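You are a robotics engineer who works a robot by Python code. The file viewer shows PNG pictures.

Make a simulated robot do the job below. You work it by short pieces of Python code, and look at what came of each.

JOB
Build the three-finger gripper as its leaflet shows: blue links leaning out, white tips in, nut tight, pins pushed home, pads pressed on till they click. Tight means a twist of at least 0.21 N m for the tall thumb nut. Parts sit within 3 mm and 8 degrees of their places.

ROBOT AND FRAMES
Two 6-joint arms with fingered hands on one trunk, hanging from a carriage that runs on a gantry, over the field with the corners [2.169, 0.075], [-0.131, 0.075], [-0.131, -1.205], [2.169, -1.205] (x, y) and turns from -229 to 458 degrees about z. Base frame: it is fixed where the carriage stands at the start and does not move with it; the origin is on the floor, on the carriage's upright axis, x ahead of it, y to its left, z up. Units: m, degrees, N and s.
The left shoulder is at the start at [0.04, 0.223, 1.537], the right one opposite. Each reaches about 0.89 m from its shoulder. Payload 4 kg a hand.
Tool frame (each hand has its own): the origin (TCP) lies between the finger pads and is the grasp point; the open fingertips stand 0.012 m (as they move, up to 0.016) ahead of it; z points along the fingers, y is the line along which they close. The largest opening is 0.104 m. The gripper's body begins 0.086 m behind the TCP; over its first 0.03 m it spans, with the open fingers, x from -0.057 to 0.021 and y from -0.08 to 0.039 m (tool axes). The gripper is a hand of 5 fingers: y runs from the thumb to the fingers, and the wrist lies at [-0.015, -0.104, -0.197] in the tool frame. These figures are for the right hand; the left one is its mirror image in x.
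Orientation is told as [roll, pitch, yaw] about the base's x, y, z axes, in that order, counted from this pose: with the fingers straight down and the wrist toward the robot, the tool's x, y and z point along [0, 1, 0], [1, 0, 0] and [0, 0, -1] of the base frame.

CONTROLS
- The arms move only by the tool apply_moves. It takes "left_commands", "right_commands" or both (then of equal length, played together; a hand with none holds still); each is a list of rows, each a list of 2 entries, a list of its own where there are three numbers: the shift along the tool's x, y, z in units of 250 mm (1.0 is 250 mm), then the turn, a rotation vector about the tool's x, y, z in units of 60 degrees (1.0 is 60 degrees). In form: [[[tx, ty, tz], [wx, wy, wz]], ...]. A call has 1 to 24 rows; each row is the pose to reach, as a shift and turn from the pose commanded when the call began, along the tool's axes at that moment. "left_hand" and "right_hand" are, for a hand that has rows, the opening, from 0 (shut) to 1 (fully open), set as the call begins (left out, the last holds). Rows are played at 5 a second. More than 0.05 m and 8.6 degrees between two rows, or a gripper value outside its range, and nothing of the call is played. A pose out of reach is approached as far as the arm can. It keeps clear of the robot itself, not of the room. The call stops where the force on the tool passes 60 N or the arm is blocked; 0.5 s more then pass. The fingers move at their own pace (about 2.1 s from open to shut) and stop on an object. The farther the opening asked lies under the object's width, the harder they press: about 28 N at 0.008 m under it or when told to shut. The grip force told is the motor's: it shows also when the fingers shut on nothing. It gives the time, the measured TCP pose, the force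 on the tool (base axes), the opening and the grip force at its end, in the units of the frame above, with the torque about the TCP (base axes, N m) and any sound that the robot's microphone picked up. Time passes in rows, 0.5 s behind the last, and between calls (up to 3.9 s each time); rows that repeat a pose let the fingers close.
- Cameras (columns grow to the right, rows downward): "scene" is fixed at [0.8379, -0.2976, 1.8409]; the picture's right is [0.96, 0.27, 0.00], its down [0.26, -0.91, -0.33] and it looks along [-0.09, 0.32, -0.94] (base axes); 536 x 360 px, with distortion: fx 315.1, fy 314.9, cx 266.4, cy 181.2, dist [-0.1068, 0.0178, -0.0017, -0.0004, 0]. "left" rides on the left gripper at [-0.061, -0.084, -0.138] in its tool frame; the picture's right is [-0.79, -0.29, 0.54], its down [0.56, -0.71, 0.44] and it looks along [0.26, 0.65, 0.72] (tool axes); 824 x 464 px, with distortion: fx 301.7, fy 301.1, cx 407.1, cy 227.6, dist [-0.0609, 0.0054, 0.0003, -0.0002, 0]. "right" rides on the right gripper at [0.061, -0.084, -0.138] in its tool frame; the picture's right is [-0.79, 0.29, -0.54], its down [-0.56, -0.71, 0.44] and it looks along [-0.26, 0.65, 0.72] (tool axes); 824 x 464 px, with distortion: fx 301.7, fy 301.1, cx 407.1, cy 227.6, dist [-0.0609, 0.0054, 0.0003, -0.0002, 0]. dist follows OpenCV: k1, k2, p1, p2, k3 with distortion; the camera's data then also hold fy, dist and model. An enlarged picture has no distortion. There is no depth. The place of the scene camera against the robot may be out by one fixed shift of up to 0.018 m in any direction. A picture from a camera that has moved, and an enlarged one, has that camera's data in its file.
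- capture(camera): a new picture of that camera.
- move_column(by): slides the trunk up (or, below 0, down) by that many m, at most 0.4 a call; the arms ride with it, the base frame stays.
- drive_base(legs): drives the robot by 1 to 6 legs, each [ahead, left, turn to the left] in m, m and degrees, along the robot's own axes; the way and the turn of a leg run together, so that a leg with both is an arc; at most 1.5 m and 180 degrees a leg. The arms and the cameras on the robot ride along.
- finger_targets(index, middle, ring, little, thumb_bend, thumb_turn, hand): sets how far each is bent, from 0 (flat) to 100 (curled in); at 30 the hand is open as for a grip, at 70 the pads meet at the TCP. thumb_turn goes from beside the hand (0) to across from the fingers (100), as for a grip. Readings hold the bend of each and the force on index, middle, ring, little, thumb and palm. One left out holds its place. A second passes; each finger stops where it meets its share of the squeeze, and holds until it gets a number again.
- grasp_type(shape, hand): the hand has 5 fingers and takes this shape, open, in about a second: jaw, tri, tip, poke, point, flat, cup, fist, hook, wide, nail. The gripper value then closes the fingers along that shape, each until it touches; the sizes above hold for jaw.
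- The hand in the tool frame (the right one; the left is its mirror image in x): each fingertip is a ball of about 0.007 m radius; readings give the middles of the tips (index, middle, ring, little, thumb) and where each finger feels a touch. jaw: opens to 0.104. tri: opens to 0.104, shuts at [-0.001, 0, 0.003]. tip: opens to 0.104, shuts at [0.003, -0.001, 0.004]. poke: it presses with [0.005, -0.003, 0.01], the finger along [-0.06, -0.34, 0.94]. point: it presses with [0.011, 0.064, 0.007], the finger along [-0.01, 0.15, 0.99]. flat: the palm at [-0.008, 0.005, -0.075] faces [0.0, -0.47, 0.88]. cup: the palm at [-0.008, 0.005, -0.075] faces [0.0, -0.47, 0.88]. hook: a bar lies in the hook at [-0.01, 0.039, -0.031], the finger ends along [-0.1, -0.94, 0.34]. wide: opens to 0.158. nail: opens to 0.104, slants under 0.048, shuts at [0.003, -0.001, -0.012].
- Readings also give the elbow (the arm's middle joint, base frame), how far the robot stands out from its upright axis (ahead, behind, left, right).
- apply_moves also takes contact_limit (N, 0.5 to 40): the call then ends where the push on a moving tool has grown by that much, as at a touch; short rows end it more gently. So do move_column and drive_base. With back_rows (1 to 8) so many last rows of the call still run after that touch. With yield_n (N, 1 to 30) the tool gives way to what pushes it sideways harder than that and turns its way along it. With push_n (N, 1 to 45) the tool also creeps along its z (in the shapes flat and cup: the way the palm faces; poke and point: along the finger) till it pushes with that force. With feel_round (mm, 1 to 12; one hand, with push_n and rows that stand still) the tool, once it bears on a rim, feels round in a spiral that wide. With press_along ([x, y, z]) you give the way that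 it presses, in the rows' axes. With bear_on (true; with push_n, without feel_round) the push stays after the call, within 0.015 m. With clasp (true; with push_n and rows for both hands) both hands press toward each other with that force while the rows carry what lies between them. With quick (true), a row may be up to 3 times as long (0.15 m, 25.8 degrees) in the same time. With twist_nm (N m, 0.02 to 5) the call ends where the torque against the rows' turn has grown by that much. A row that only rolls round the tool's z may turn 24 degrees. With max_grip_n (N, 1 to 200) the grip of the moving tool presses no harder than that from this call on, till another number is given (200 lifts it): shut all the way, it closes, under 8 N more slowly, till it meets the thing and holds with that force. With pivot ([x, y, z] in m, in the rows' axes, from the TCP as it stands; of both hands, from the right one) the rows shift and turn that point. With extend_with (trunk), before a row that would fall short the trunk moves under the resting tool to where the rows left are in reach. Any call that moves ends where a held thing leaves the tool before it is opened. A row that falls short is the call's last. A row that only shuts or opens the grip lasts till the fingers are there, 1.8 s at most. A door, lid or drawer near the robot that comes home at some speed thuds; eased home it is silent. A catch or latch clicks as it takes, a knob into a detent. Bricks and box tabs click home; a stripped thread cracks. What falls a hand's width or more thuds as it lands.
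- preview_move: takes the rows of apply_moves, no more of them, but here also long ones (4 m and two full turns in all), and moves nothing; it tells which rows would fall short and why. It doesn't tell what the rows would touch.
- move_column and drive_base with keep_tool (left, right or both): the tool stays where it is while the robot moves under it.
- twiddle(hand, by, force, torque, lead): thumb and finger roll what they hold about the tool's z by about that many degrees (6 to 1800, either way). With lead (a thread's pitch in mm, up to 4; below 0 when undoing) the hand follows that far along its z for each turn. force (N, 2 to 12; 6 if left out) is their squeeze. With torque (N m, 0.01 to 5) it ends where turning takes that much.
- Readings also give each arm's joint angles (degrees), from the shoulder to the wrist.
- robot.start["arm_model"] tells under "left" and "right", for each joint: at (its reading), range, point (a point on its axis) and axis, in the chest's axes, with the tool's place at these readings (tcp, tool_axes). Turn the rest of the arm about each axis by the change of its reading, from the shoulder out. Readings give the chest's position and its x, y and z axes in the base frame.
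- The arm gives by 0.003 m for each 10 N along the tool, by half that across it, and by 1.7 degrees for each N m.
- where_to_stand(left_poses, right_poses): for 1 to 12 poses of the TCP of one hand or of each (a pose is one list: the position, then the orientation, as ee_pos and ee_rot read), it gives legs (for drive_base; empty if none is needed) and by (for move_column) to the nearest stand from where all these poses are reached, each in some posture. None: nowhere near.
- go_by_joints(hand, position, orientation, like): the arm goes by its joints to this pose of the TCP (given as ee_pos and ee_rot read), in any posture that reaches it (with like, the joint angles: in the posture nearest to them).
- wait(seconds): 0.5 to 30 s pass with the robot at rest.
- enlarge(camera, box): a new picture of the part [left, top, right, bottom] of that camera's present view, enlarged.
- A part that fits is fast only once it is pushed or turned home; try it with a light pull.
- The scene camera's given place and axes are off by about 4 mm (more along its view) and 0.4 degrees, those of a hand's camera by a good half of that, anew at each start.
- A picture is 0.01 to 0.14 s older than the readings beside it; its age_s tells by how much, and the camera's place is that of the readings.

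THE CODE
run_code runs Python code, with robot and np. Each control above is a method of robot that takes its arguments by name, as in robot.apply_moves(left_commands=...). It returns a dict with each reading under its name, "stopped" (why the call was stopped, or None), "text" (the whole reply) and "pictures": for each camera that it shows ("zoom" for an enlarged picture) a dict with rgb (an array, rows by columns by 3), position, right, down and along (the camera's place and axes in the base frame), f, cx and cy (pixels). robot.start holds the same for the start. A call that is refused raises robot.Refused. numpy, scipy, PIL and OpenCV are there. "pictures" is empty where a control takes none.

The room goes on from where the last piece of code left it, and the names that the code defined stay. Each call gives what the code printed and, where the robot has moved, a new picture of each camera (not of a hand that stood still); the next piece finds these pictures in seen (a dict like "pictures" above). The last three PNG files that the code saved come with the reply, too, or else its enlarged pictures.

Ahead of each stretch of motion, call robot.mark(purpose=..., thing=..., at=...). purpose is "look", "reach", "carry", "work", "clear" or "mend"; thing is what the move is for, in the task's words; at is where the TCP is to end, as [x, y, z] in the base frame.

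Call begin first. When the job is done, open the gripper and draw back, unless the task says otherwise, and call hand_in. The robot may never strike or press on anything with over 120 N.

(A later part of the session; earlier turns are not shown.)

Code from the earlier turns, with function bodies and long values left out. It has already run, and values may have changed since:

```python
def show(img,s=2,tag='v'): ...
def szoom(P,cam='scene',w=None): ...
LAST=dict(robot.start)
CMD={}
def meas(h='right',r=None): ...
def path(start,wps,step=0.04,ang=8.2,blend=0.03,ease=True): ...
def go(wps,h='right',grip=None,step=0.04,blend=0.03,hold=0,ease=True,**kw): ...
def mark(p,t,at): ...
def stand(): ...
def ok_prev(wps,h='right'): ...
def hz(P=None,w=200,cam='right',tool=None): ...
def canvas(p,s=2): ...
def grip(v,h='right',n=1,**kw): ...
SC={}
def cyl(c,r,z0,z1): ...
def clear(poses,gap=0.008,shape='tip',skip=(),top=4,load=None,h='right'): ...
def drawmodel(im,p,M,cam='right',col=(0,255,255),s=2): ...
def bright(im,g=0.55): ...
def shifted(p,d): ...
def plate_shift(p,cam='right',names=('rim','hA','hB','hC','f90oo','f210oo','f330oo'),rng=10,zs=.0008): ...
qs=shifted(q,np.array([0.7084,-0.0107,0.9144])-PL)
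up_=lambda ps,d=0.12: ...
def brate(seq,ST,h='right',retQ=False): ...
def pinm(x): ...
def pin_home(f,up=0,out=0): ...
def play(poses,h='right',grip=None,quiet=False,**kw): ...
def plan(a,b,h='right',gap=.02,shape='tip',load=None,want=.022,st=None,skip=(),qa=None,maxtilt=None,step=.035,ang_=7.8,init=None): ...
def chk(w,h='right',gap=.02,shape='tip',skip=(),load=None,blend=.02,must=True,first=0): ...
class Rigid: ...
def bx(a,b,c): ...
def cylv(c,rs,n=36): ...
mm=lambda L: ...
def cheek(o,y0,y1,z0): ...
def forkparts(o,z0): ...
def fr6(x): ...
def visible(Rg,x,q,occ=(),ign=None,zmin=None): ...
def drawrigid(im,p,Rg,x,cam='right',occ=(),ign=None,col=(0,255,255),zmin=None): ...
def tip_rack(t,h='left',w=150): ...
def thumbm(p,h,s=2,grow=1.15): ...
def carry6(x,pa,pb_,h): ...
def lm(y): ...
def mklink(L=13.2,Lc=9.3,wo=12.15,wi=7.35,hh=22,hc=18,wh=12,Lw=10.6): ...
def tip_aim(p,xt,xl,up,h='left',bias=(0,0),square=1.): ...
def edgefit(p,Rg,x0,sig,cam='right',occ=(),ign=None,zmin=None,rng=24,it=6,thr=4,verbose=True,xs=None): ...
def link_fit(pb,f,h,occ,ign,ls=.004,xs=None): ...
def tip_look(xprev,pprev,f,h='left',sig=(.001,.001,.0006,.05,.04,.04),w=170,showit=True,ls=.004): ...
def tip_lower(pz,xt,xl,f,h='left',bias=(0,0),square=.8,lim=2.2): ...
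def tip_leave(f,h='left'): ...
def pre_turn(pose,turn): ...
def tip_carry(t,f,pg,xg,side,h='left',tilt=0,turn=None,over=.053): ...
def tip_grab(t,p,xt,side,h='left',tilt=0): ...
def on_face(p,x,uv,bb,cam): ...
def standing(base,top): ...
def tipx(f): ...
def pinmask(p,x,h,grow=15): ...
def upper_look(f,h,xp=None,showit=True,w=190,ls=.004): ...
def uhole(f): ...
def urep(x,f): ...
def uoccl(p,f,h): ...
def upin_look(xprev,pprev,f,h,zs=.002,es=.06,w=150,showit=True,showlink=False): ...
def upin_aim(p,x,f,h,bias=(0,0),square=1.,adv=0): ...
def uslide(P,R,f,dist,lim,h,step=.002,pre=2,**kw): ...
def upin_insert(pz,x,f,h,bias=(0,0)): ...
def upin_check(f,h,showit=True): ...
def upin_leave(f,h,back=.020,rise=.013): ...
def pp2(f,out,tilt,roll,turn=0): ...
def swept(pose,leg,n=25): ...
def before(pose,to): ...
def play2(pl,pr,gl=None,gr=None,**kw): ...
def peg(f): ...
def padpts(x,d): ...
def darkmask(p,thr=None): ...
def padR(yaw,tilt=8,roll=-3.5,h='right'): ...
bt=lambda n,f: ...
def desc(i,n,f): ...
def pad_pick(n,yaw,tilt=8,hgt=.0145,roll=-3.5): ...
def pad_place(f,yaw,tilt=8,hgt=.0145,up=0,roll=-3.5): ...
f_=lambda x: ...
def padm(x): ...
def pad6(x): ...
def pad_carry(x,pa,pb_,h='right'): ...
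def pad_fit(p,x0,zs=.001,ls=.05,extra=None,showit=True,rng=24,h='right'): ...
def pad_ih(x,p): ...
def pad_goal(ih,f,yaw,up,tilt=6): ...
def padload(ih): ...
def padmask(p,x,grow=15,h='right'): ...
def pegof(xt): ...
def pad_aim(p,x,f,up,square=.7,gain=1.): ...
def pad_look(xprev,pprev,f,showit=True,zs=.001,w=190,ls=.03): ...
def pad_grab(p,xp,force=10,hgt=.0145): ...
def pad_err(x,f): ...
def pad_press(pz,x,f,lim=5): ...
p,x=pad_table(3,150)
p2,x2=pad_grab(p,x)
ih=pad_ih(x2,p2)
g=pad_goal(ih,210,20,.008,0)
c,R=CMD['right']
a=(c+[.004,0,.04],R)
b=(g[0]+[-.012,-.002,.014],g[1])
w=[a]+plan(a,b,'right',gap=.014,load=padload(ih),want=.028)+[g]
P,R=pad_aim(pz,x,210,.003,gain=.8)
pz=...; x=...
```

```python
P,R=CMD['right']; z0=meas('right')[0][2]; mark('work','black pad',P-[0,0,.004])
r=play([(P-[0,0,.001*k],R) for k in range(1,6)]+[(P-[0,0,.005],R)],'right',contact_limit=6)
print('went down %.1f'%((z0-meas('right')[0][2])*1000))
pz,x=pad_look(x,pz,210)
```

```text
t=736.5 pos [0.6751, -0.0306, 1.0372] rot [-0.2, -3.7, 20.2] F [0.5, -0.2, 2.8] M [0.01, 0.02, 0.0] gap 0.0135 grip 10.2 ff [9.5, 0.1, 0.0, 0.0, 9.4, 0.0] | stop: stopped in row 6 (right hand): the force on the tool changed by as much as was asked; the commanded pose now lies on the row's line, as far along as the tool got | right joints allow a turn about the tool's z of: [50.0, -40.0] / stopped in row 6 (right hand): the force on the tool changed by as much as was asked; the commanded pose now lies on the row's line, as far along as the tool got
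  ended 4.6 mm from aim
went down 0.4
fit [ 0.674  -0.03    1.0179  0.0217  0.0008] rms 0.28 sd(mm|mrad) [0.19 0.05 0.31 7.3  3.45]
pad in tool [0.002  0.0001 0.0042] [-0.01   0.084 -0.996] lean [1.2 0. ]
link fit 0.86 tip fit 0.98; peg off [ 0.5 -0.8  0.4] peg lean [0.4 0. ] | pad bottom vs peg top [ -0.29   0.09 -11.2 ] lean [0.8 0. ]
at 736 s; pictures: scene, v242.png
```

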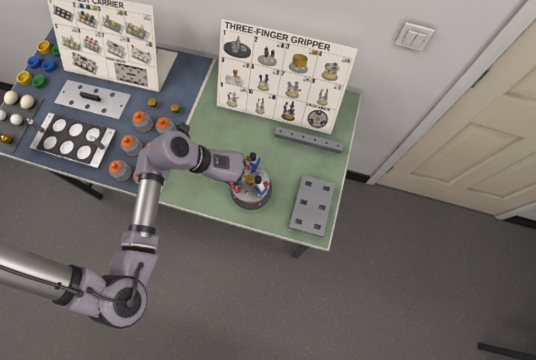

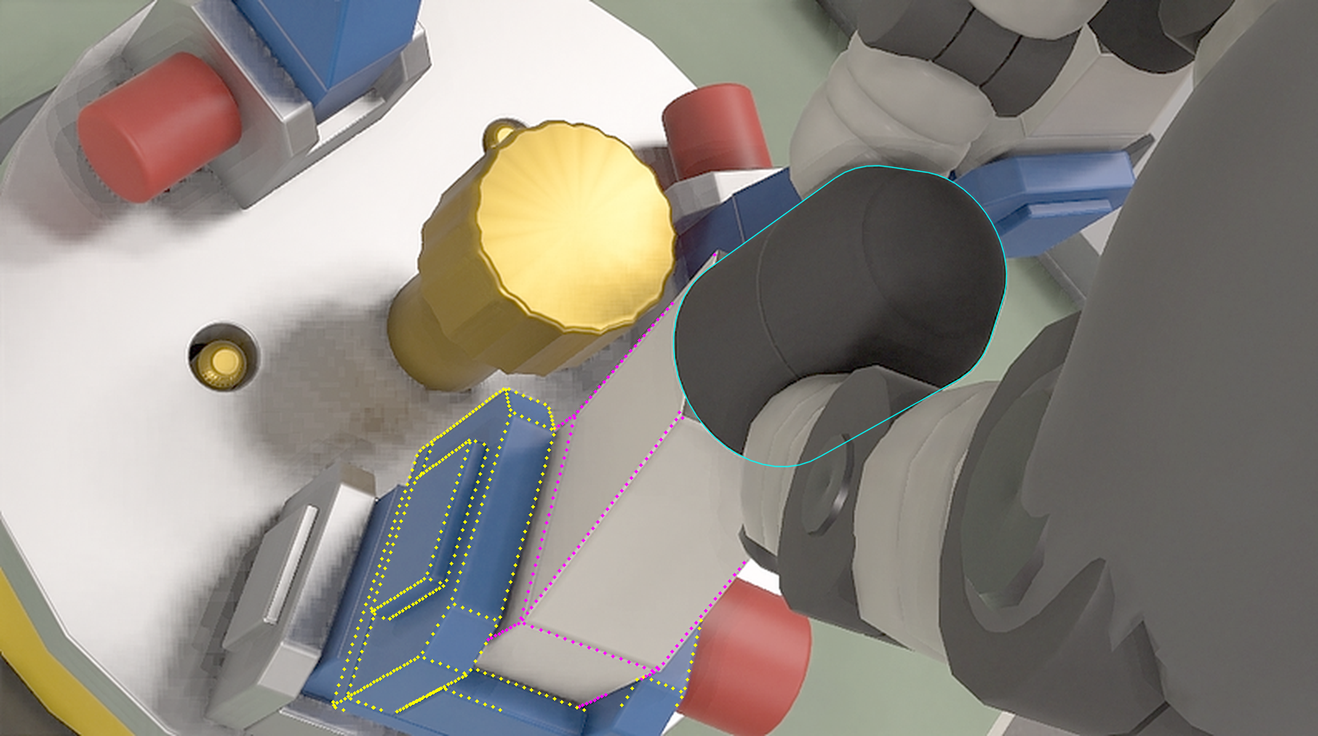

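```python
P,R=CMD['right']; z0=meas('right')[0][2]; mark('work','black pad',P+[0,0,.005])
r=play([(P+[0,0,.001*k],R) for k in range(1,7)]+[(P+[0,0,.006],R)],'right',contact_limit=5.5)
dz_=meas('right')[0][2]-z0; print('went up %.1f'%(dz_*1000))
show(bright(hz(w=190,tool=[0.006,-0.002,0.030])['rgb']),1.3)
```

```text
t=738.0 pos [0.6735, -0.0315, 1.0396] rot [-0.3, -3.6, 20.1] F [-0.6, 1.1, -2.3] M [0.01, -0.01, 0.01] gap 0.0139 grip 9.5 ff [8.9, 0.0, 0.1, 0.0, 8.8, 0.1] | stop: None | right joints allow a turn about the tool's z of: [50.0, -30.0]
  ended 4.0 mm from aim
went up 2.4
at 738 s; pictures: scene, right, v243.png
```

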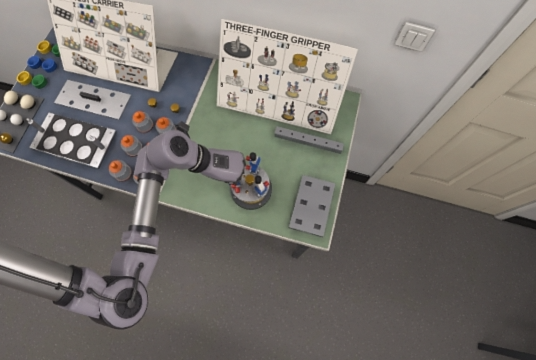

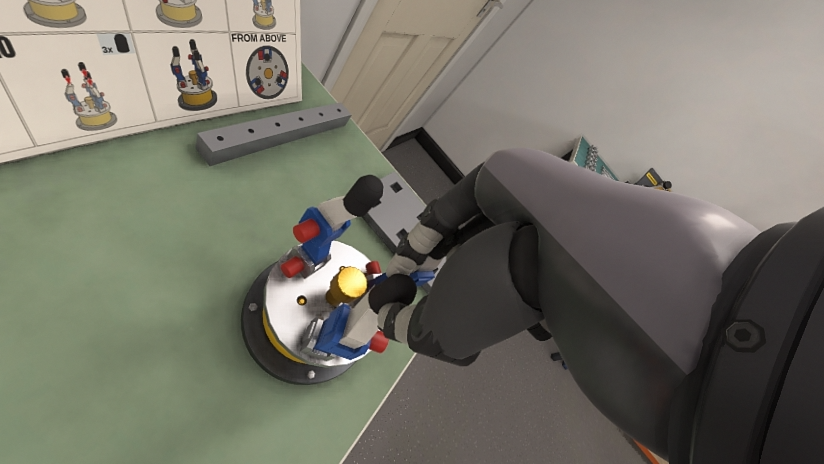

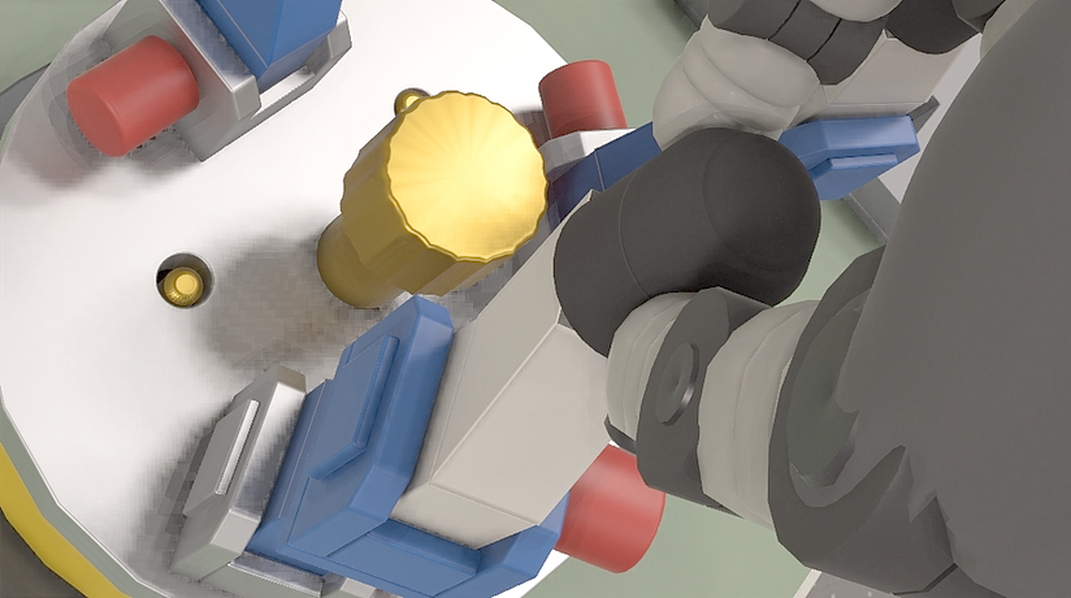

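```python
SC['P210']=[cyl(peg(210),.0095,1.0167,1.043)]
c,R=CMD['right']; w=[(c+[0,0,.034],R),(c+[-.03,-.035,.042],R),(np.array([.595,-.155,1.055]),padR(25,-4))]
chk(w,gap=.027,first=1)
mark('work','black pad',c-[0,0,.002]); go([(c-[0,0,.002],R)],step=.002)
mark('clear','black pad',w[-1][0]); grip(.27); r=go(w,step=.03,blend=.015)
qa_=hz(P=[.709,-.01,.965],w=330); show(bright(qa_['rgb']),1.4)
qs=szoom([.709,-.01,.955],w=90); show(qs,2)
```

```text
ik FAIL min|j5| 79 maxstep 14 end [-59  63 135  -8 -79 124] | 6 rows; P210:10(index@0), t210:24(thumb@0), P90:38(index@0), P330:41(index@0) ; right hand would fall short: row 2 (row 2: the arm can't take that pose from this posture; short by 0.032 m and 2.0 degrees; the last pose is in reach with the trunk moved by 0.05 m; with extend_with the robot looks for a place from which the rows are in reach)
Traceback (most recent call last):
  File "code287", line 3, in <module>
    chk(w,gap=.027,first=1)
    ~~~^^^^^^^^^^^^^^^^^^^^
  File "code181", line 4, in chk
    if must and not t.startswith('every'): raise RuntimeError('not in reach')
                                           ^^^^^^^^^^^^^^^^^^^^^^^^^^^^^^^^^^
RuntimeError: not in reach
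at 738 s; pictures: scene
```

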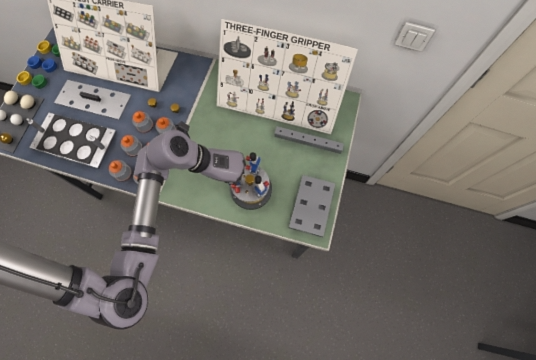

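```python
c,R=CMD['right']
for P_,y in (([.58,-.10,1.03],10),([.57,-.08,1.04],5),([.56,-.10,1.02],15),([.58,-.12,1.0],15),([.55,-.06,1.04],0)):
    w=[(c+[0,0,.03],R),(c+[-.035,-.012,.032],R),(np.array(P_),padR(y,0))]
    print(P_,y,brate([(c,R)]+w,[stand()]),ok_prev(w,'right')[:40],clear([(c,R)]+path(CMD['right'],w,blend=.015),.027,skip=('P210',),top=2))
```

```text
[0.58, -0.1, 1.03] 10 [18.0461] every row is in reach t210:9(index@0), P90:30(index@0)
[0.57, -0.08, 1.04] 5 [12.9135] every row is in reach t210:9(index@0), P90:30(index@0)
[0.56, -0.1, 1.02] 15 [20.2731] every row is in reach t210:9(index@0), P90:30(index@0)
[0.58, -0.12, 1.0] 15 [20.6492] every row is in reach t210:9(index@0), P90:30(index@0)
[0.55, -0.06, 1.04] 0 [10.4418] every row is in reach t210:9(index@0), P90:30(index@0)
at 738 s; pictures: scene
```

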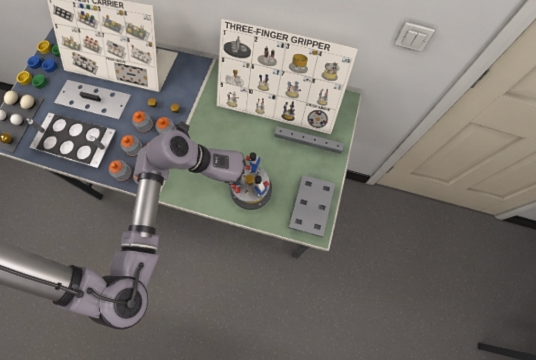

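```python
w=[(c+[0,0,.034],R),(c+[-.035,-.014,.036],R),(np.array([.56,-.105,1.03]),padR(14,0))]
chk(w,gap=.027,first=1)
mark('work','black pad',c-[0,0,.002]); go([(c-[0,0,.002],R)],step=.002)
mark('clear','black pad',w[-1][0]); grip(.27); r=go(w,step=.03,blend=.012)
qa_=hz(P=[.709,-.01,.965],w=330); show(bright(qa_['rgb']),1.4)
qs=szoom([.709,-.01,.955],w=90); show(qs,2)
```

```text
ik ok min|j5| 88 maxstep 8 end [-22  15 123 -26 -94  79] | 6 rows; P210:9(index@0), t210:24(thumb@0), P90:37(index@0), P330:41(index@0) ; every row is in reach
t=739.1 pos [0.6739, -0.0324, 1.0375] rot [-0.3, -3.7, 20.2] F [-0.1, 0.1, -1.1] M [0.01, 0.01, 0.0] gap 0.0145 grip 10.2 ff [9.4, 0.1, 0.0, 0.0, 9.3, 0.0] | stop: None | right joints allow a turn about the tool's z of: [50.0, -40.0]
t=740.6 pos [0.6739, -0.0324, 1.0378] rot [-0.3, -3.7, 20.1] F [-0.8, 0.4, -0.2] M [0.02, -0.02, 0.01] gap 0.0278 grip 0.0 ff [0.0, 0.0, 0.1, 0.0, 0.1, 0.0] | stop: None | right joints allow a turn about the tool's z of: [50.0, -40.0]
t=742.8 pos [0.562, -0.1064, 1.029] rot [0.2, -3.9, 14.1] F [-0.5, 0.9, 0.7] M [-0.03, 0.0, -0.03] gap 0.0278 grip 0.0 ff [0.0, 0.1, 0.0, 0.0, 0.0, 0.1] | stop: None | right joints allow a turn about the tool's z of: [30.0, -50.0]
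at 743 s; pictures: scene, right, v244.png, v245.png
```

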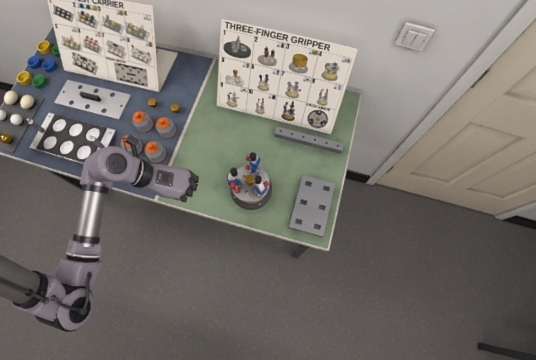

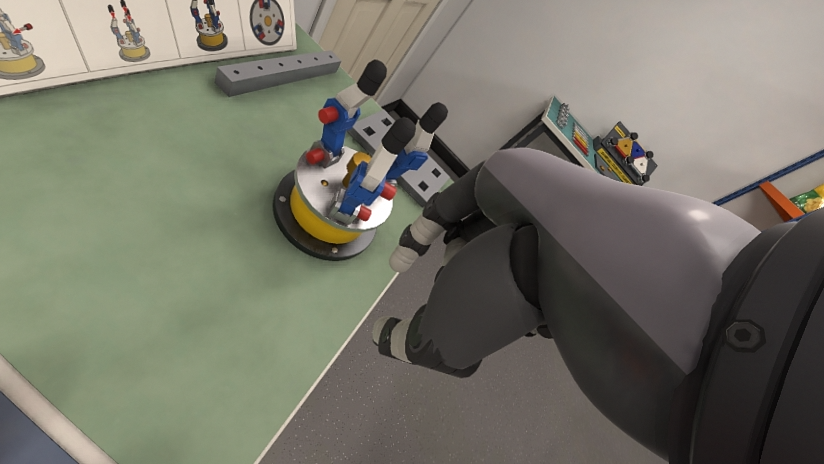

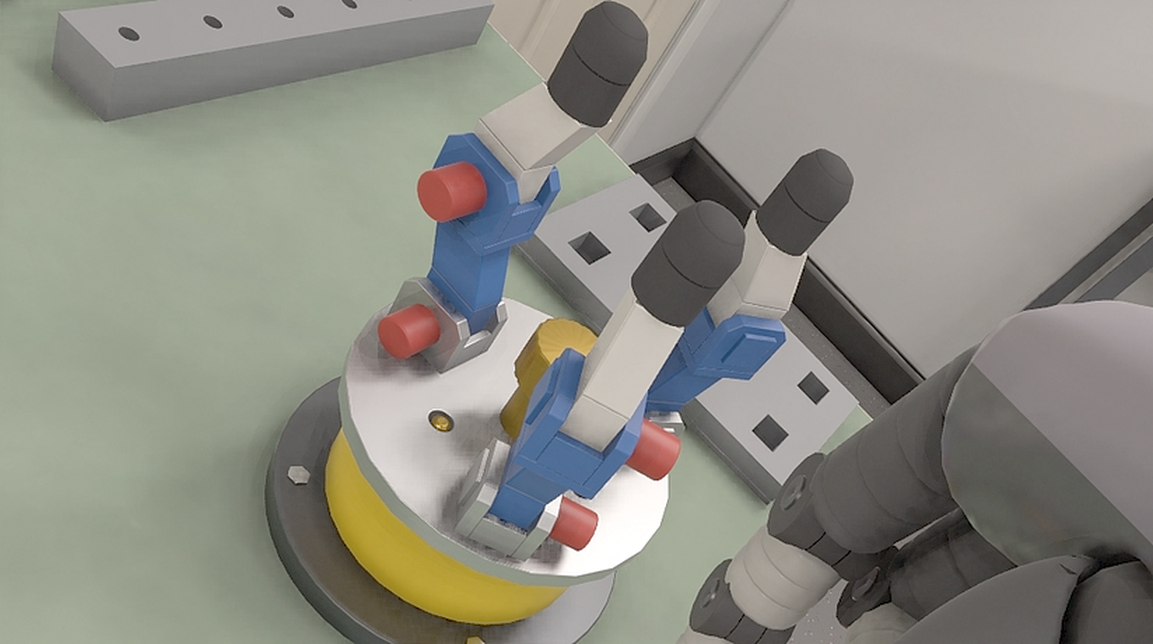

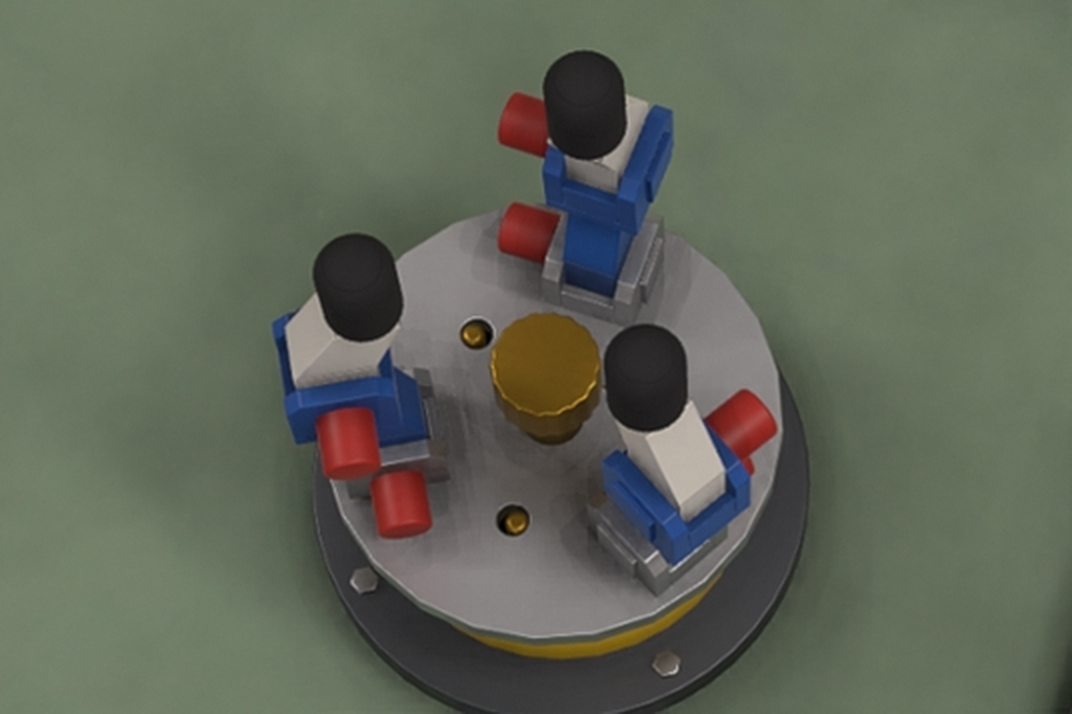

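```python
def overlay(q,cam,s):
    pb=dict(q,rgb=bright(q['rgb'])); im=canvas(pb)
    for f in (90,210,330):
        for up in (0,1):
            x_=pin_home(f,up); x_[2]-=.0003*up; drawmodel(im,q,{'h':pinm(x_)['head']},cam=cam)
        drawmodel(im,q,padm(np.r_[peg(f)-[0,0,.012],0,0]),cam=cam,col=(255,255,0))
    show(im,s)
qh=hz(P=[.709,-.01,.975],w=340); dH=plate_shift(qh,cam='right'); print('hand cam shift',dH*1000); overlay(shifted(qh,dH),'right',.9)
dS=plate_shift(qs,cam='scene'); print('scene shift',dS*1000); overlay(shifted(qs,dS),'scene',1)
now=robot.capture(camera='scene')['pictures']['scene']['rgb']; st_=robot.start['pictures']['scene']['rgb']
show(np.vstack([st_[:270,:400],now[:270,:400]]),2.4)
```

```text
fit [ 0.7094 -0.01    0.9165] rms 2.51 sd(mm|mrad) [0.12 0.04 0.13]
hand cam shift [0.1478 0.8165 0.8446]
fit [ 0.7095 -0.011   0.9161] rms 2.11 sd(mm|mrad) [0.06 0.11 0.36]
scene shift [ 0.2376 -0.2293  0.3657]
at 743 s; pictures: v246.png, v247.png, v248.png
```

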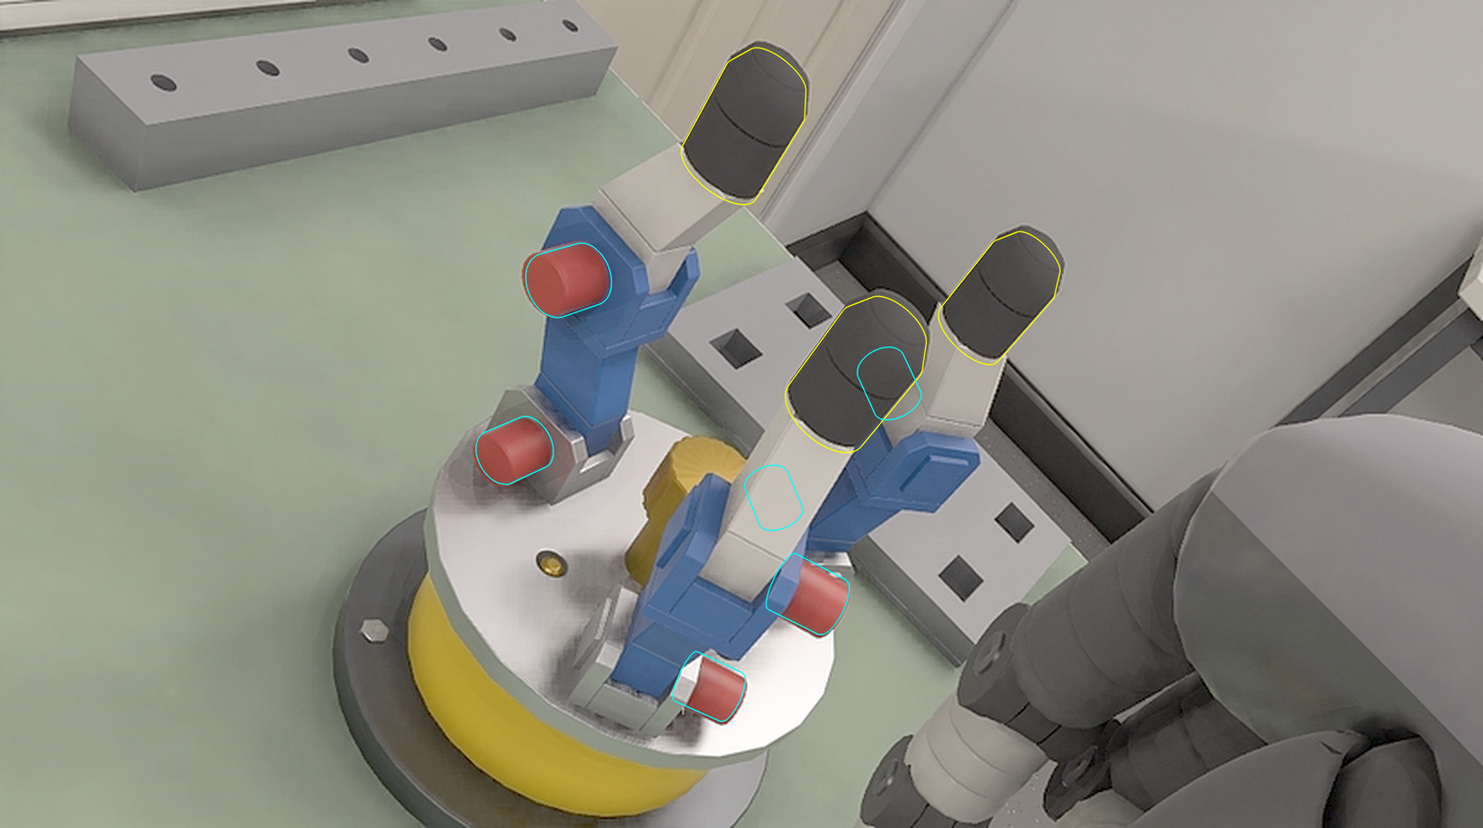

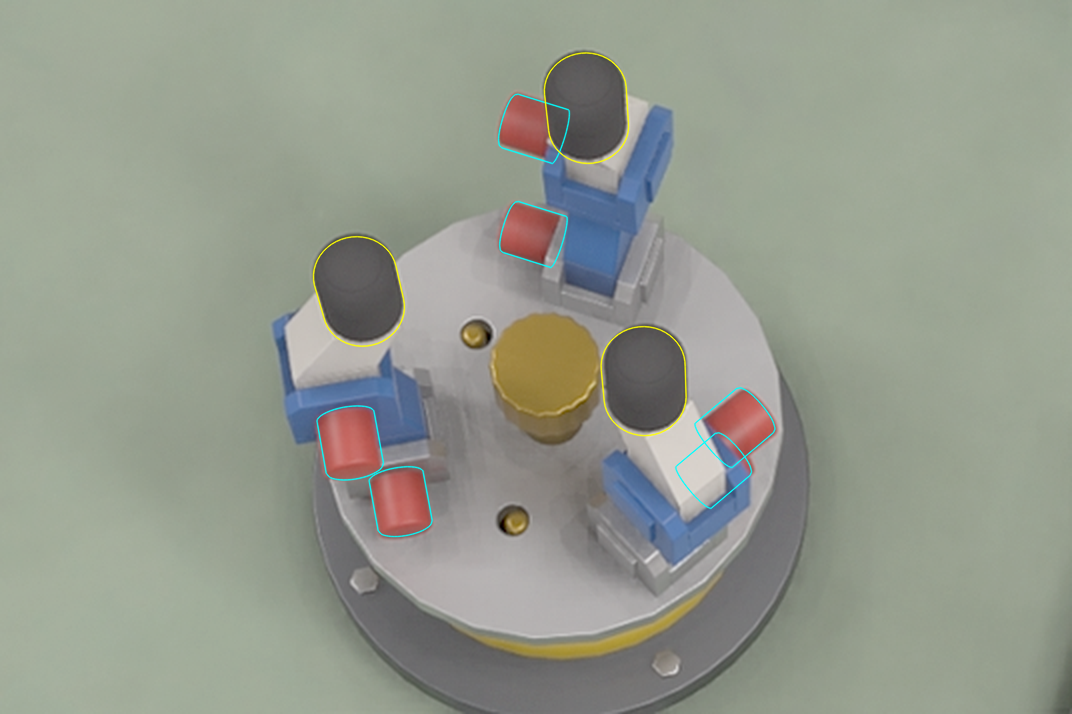

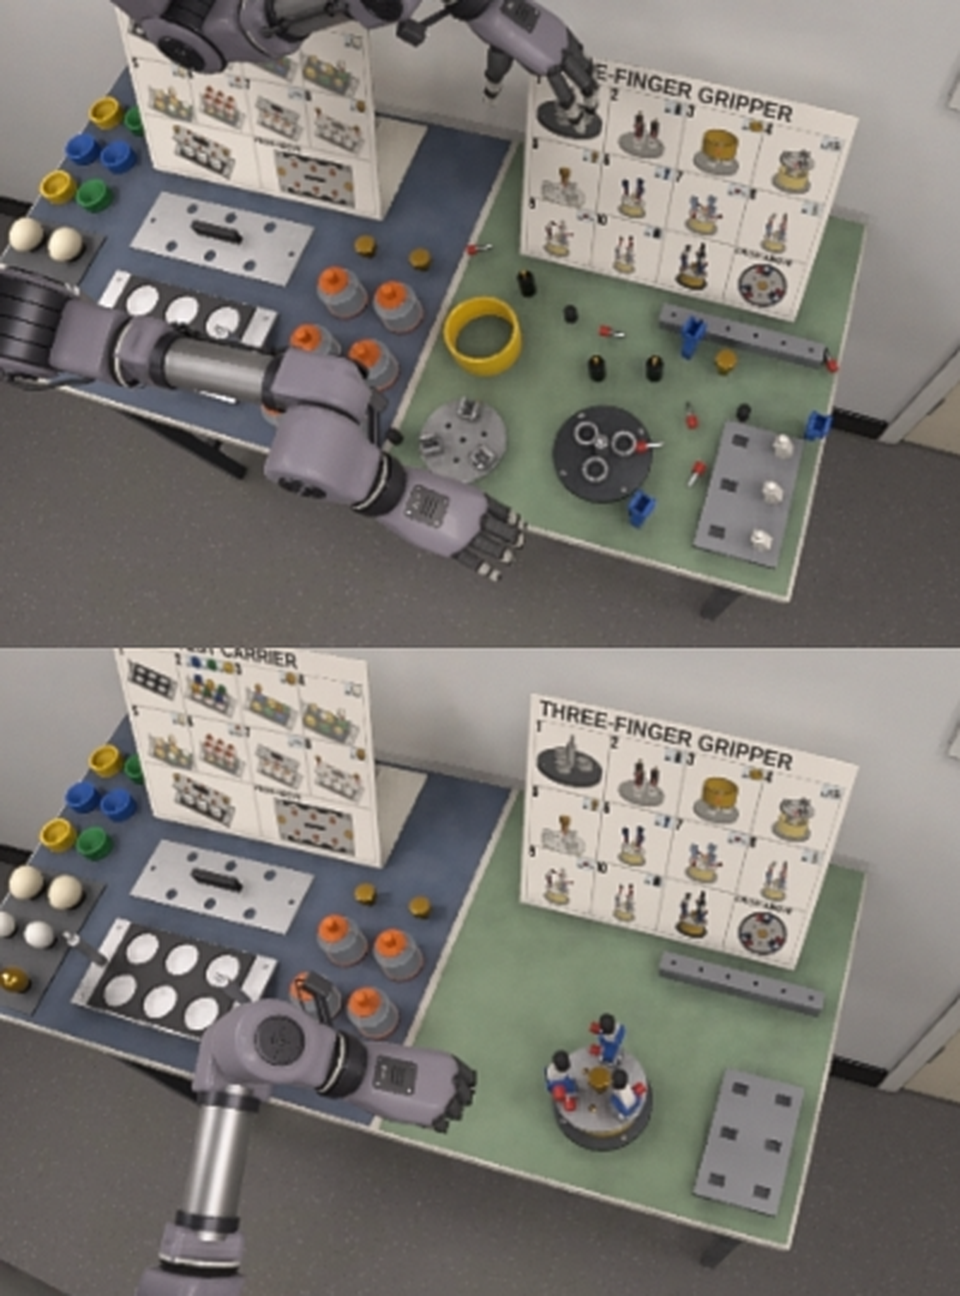

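```python
c,R=CMD['right']; w=[(np.array([.51,-.125,1.06]),padR(22,0))]
chk(w,gap=.104,must=True)
mark('clear','three-finger gripper',w[-1][0]); pr=path(CMD['right'],w,step=.012)
r=play2([CMD['left']]*len(pr),pr,gl=1.0,gr=1.0)
print(LAST['left_finger_gap'],LAST['right_finger_gap'],LAST['left_force'],LAST['right_force'])
qs=szoom([.709,-.01,.955],w=90); overlay(shifted(qs,dS),'scene',.9)
```

```text
ik ok min|j5| 91 maxstep 8 end [-25   3 133 -35 -91  64] | 3 rows; t210:56(index@0), P210:59(index@0), k210:60(index@0), U210:67(index@0) ; every row is in reach
t=744.7 pos [0.5122, -0.1242, 1.0602] rot [0.1, -3.9, 21.9] F [0.7, 0.0, 0.2] M [0.01, 0.02, -0.03] gap 0.0998 grip 0.0 ff [0.1, 0.0, 0.1, 0.0, 0.0, 0.0] | stop: None | left joints allow a turn about the tool's z of: [20.0, 0.0] / right joints allow a turn about the tool's z of: [40.0, -50.0]
0.0932 0.0998 [-0.5, 0.6, 0.3] [0.7, 0.0, 0.2]
at 746 s; pictures: scene, right, left, v249.png
```

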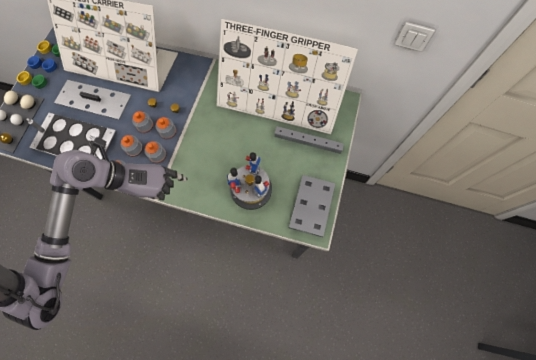

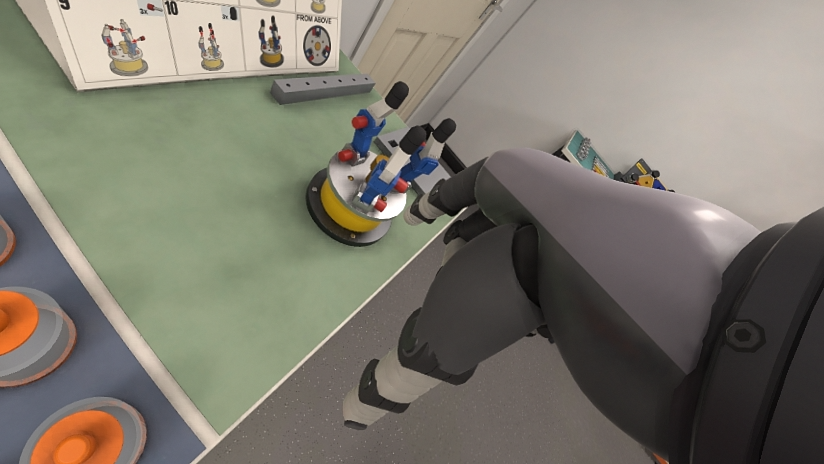

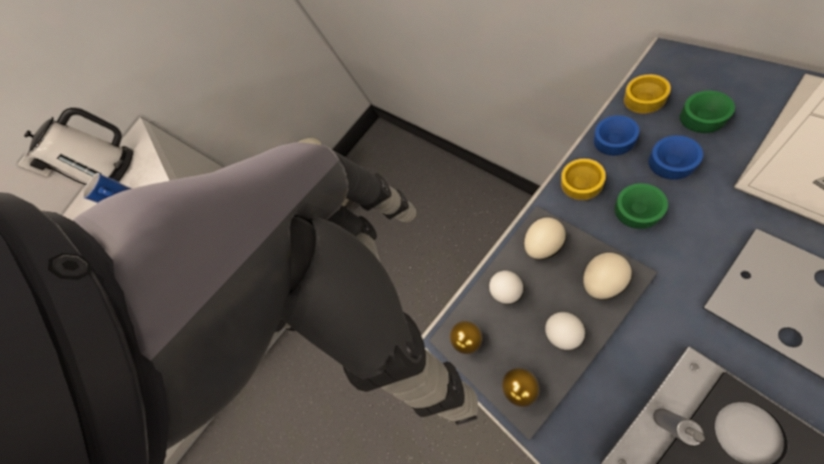

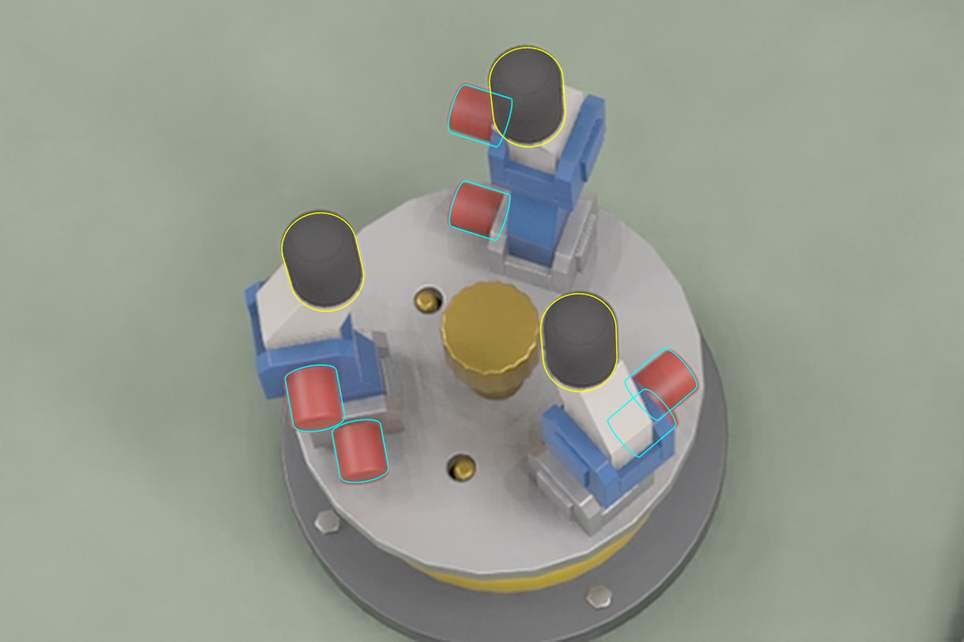

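Request:
hand_in()

```text
Handed in.
```

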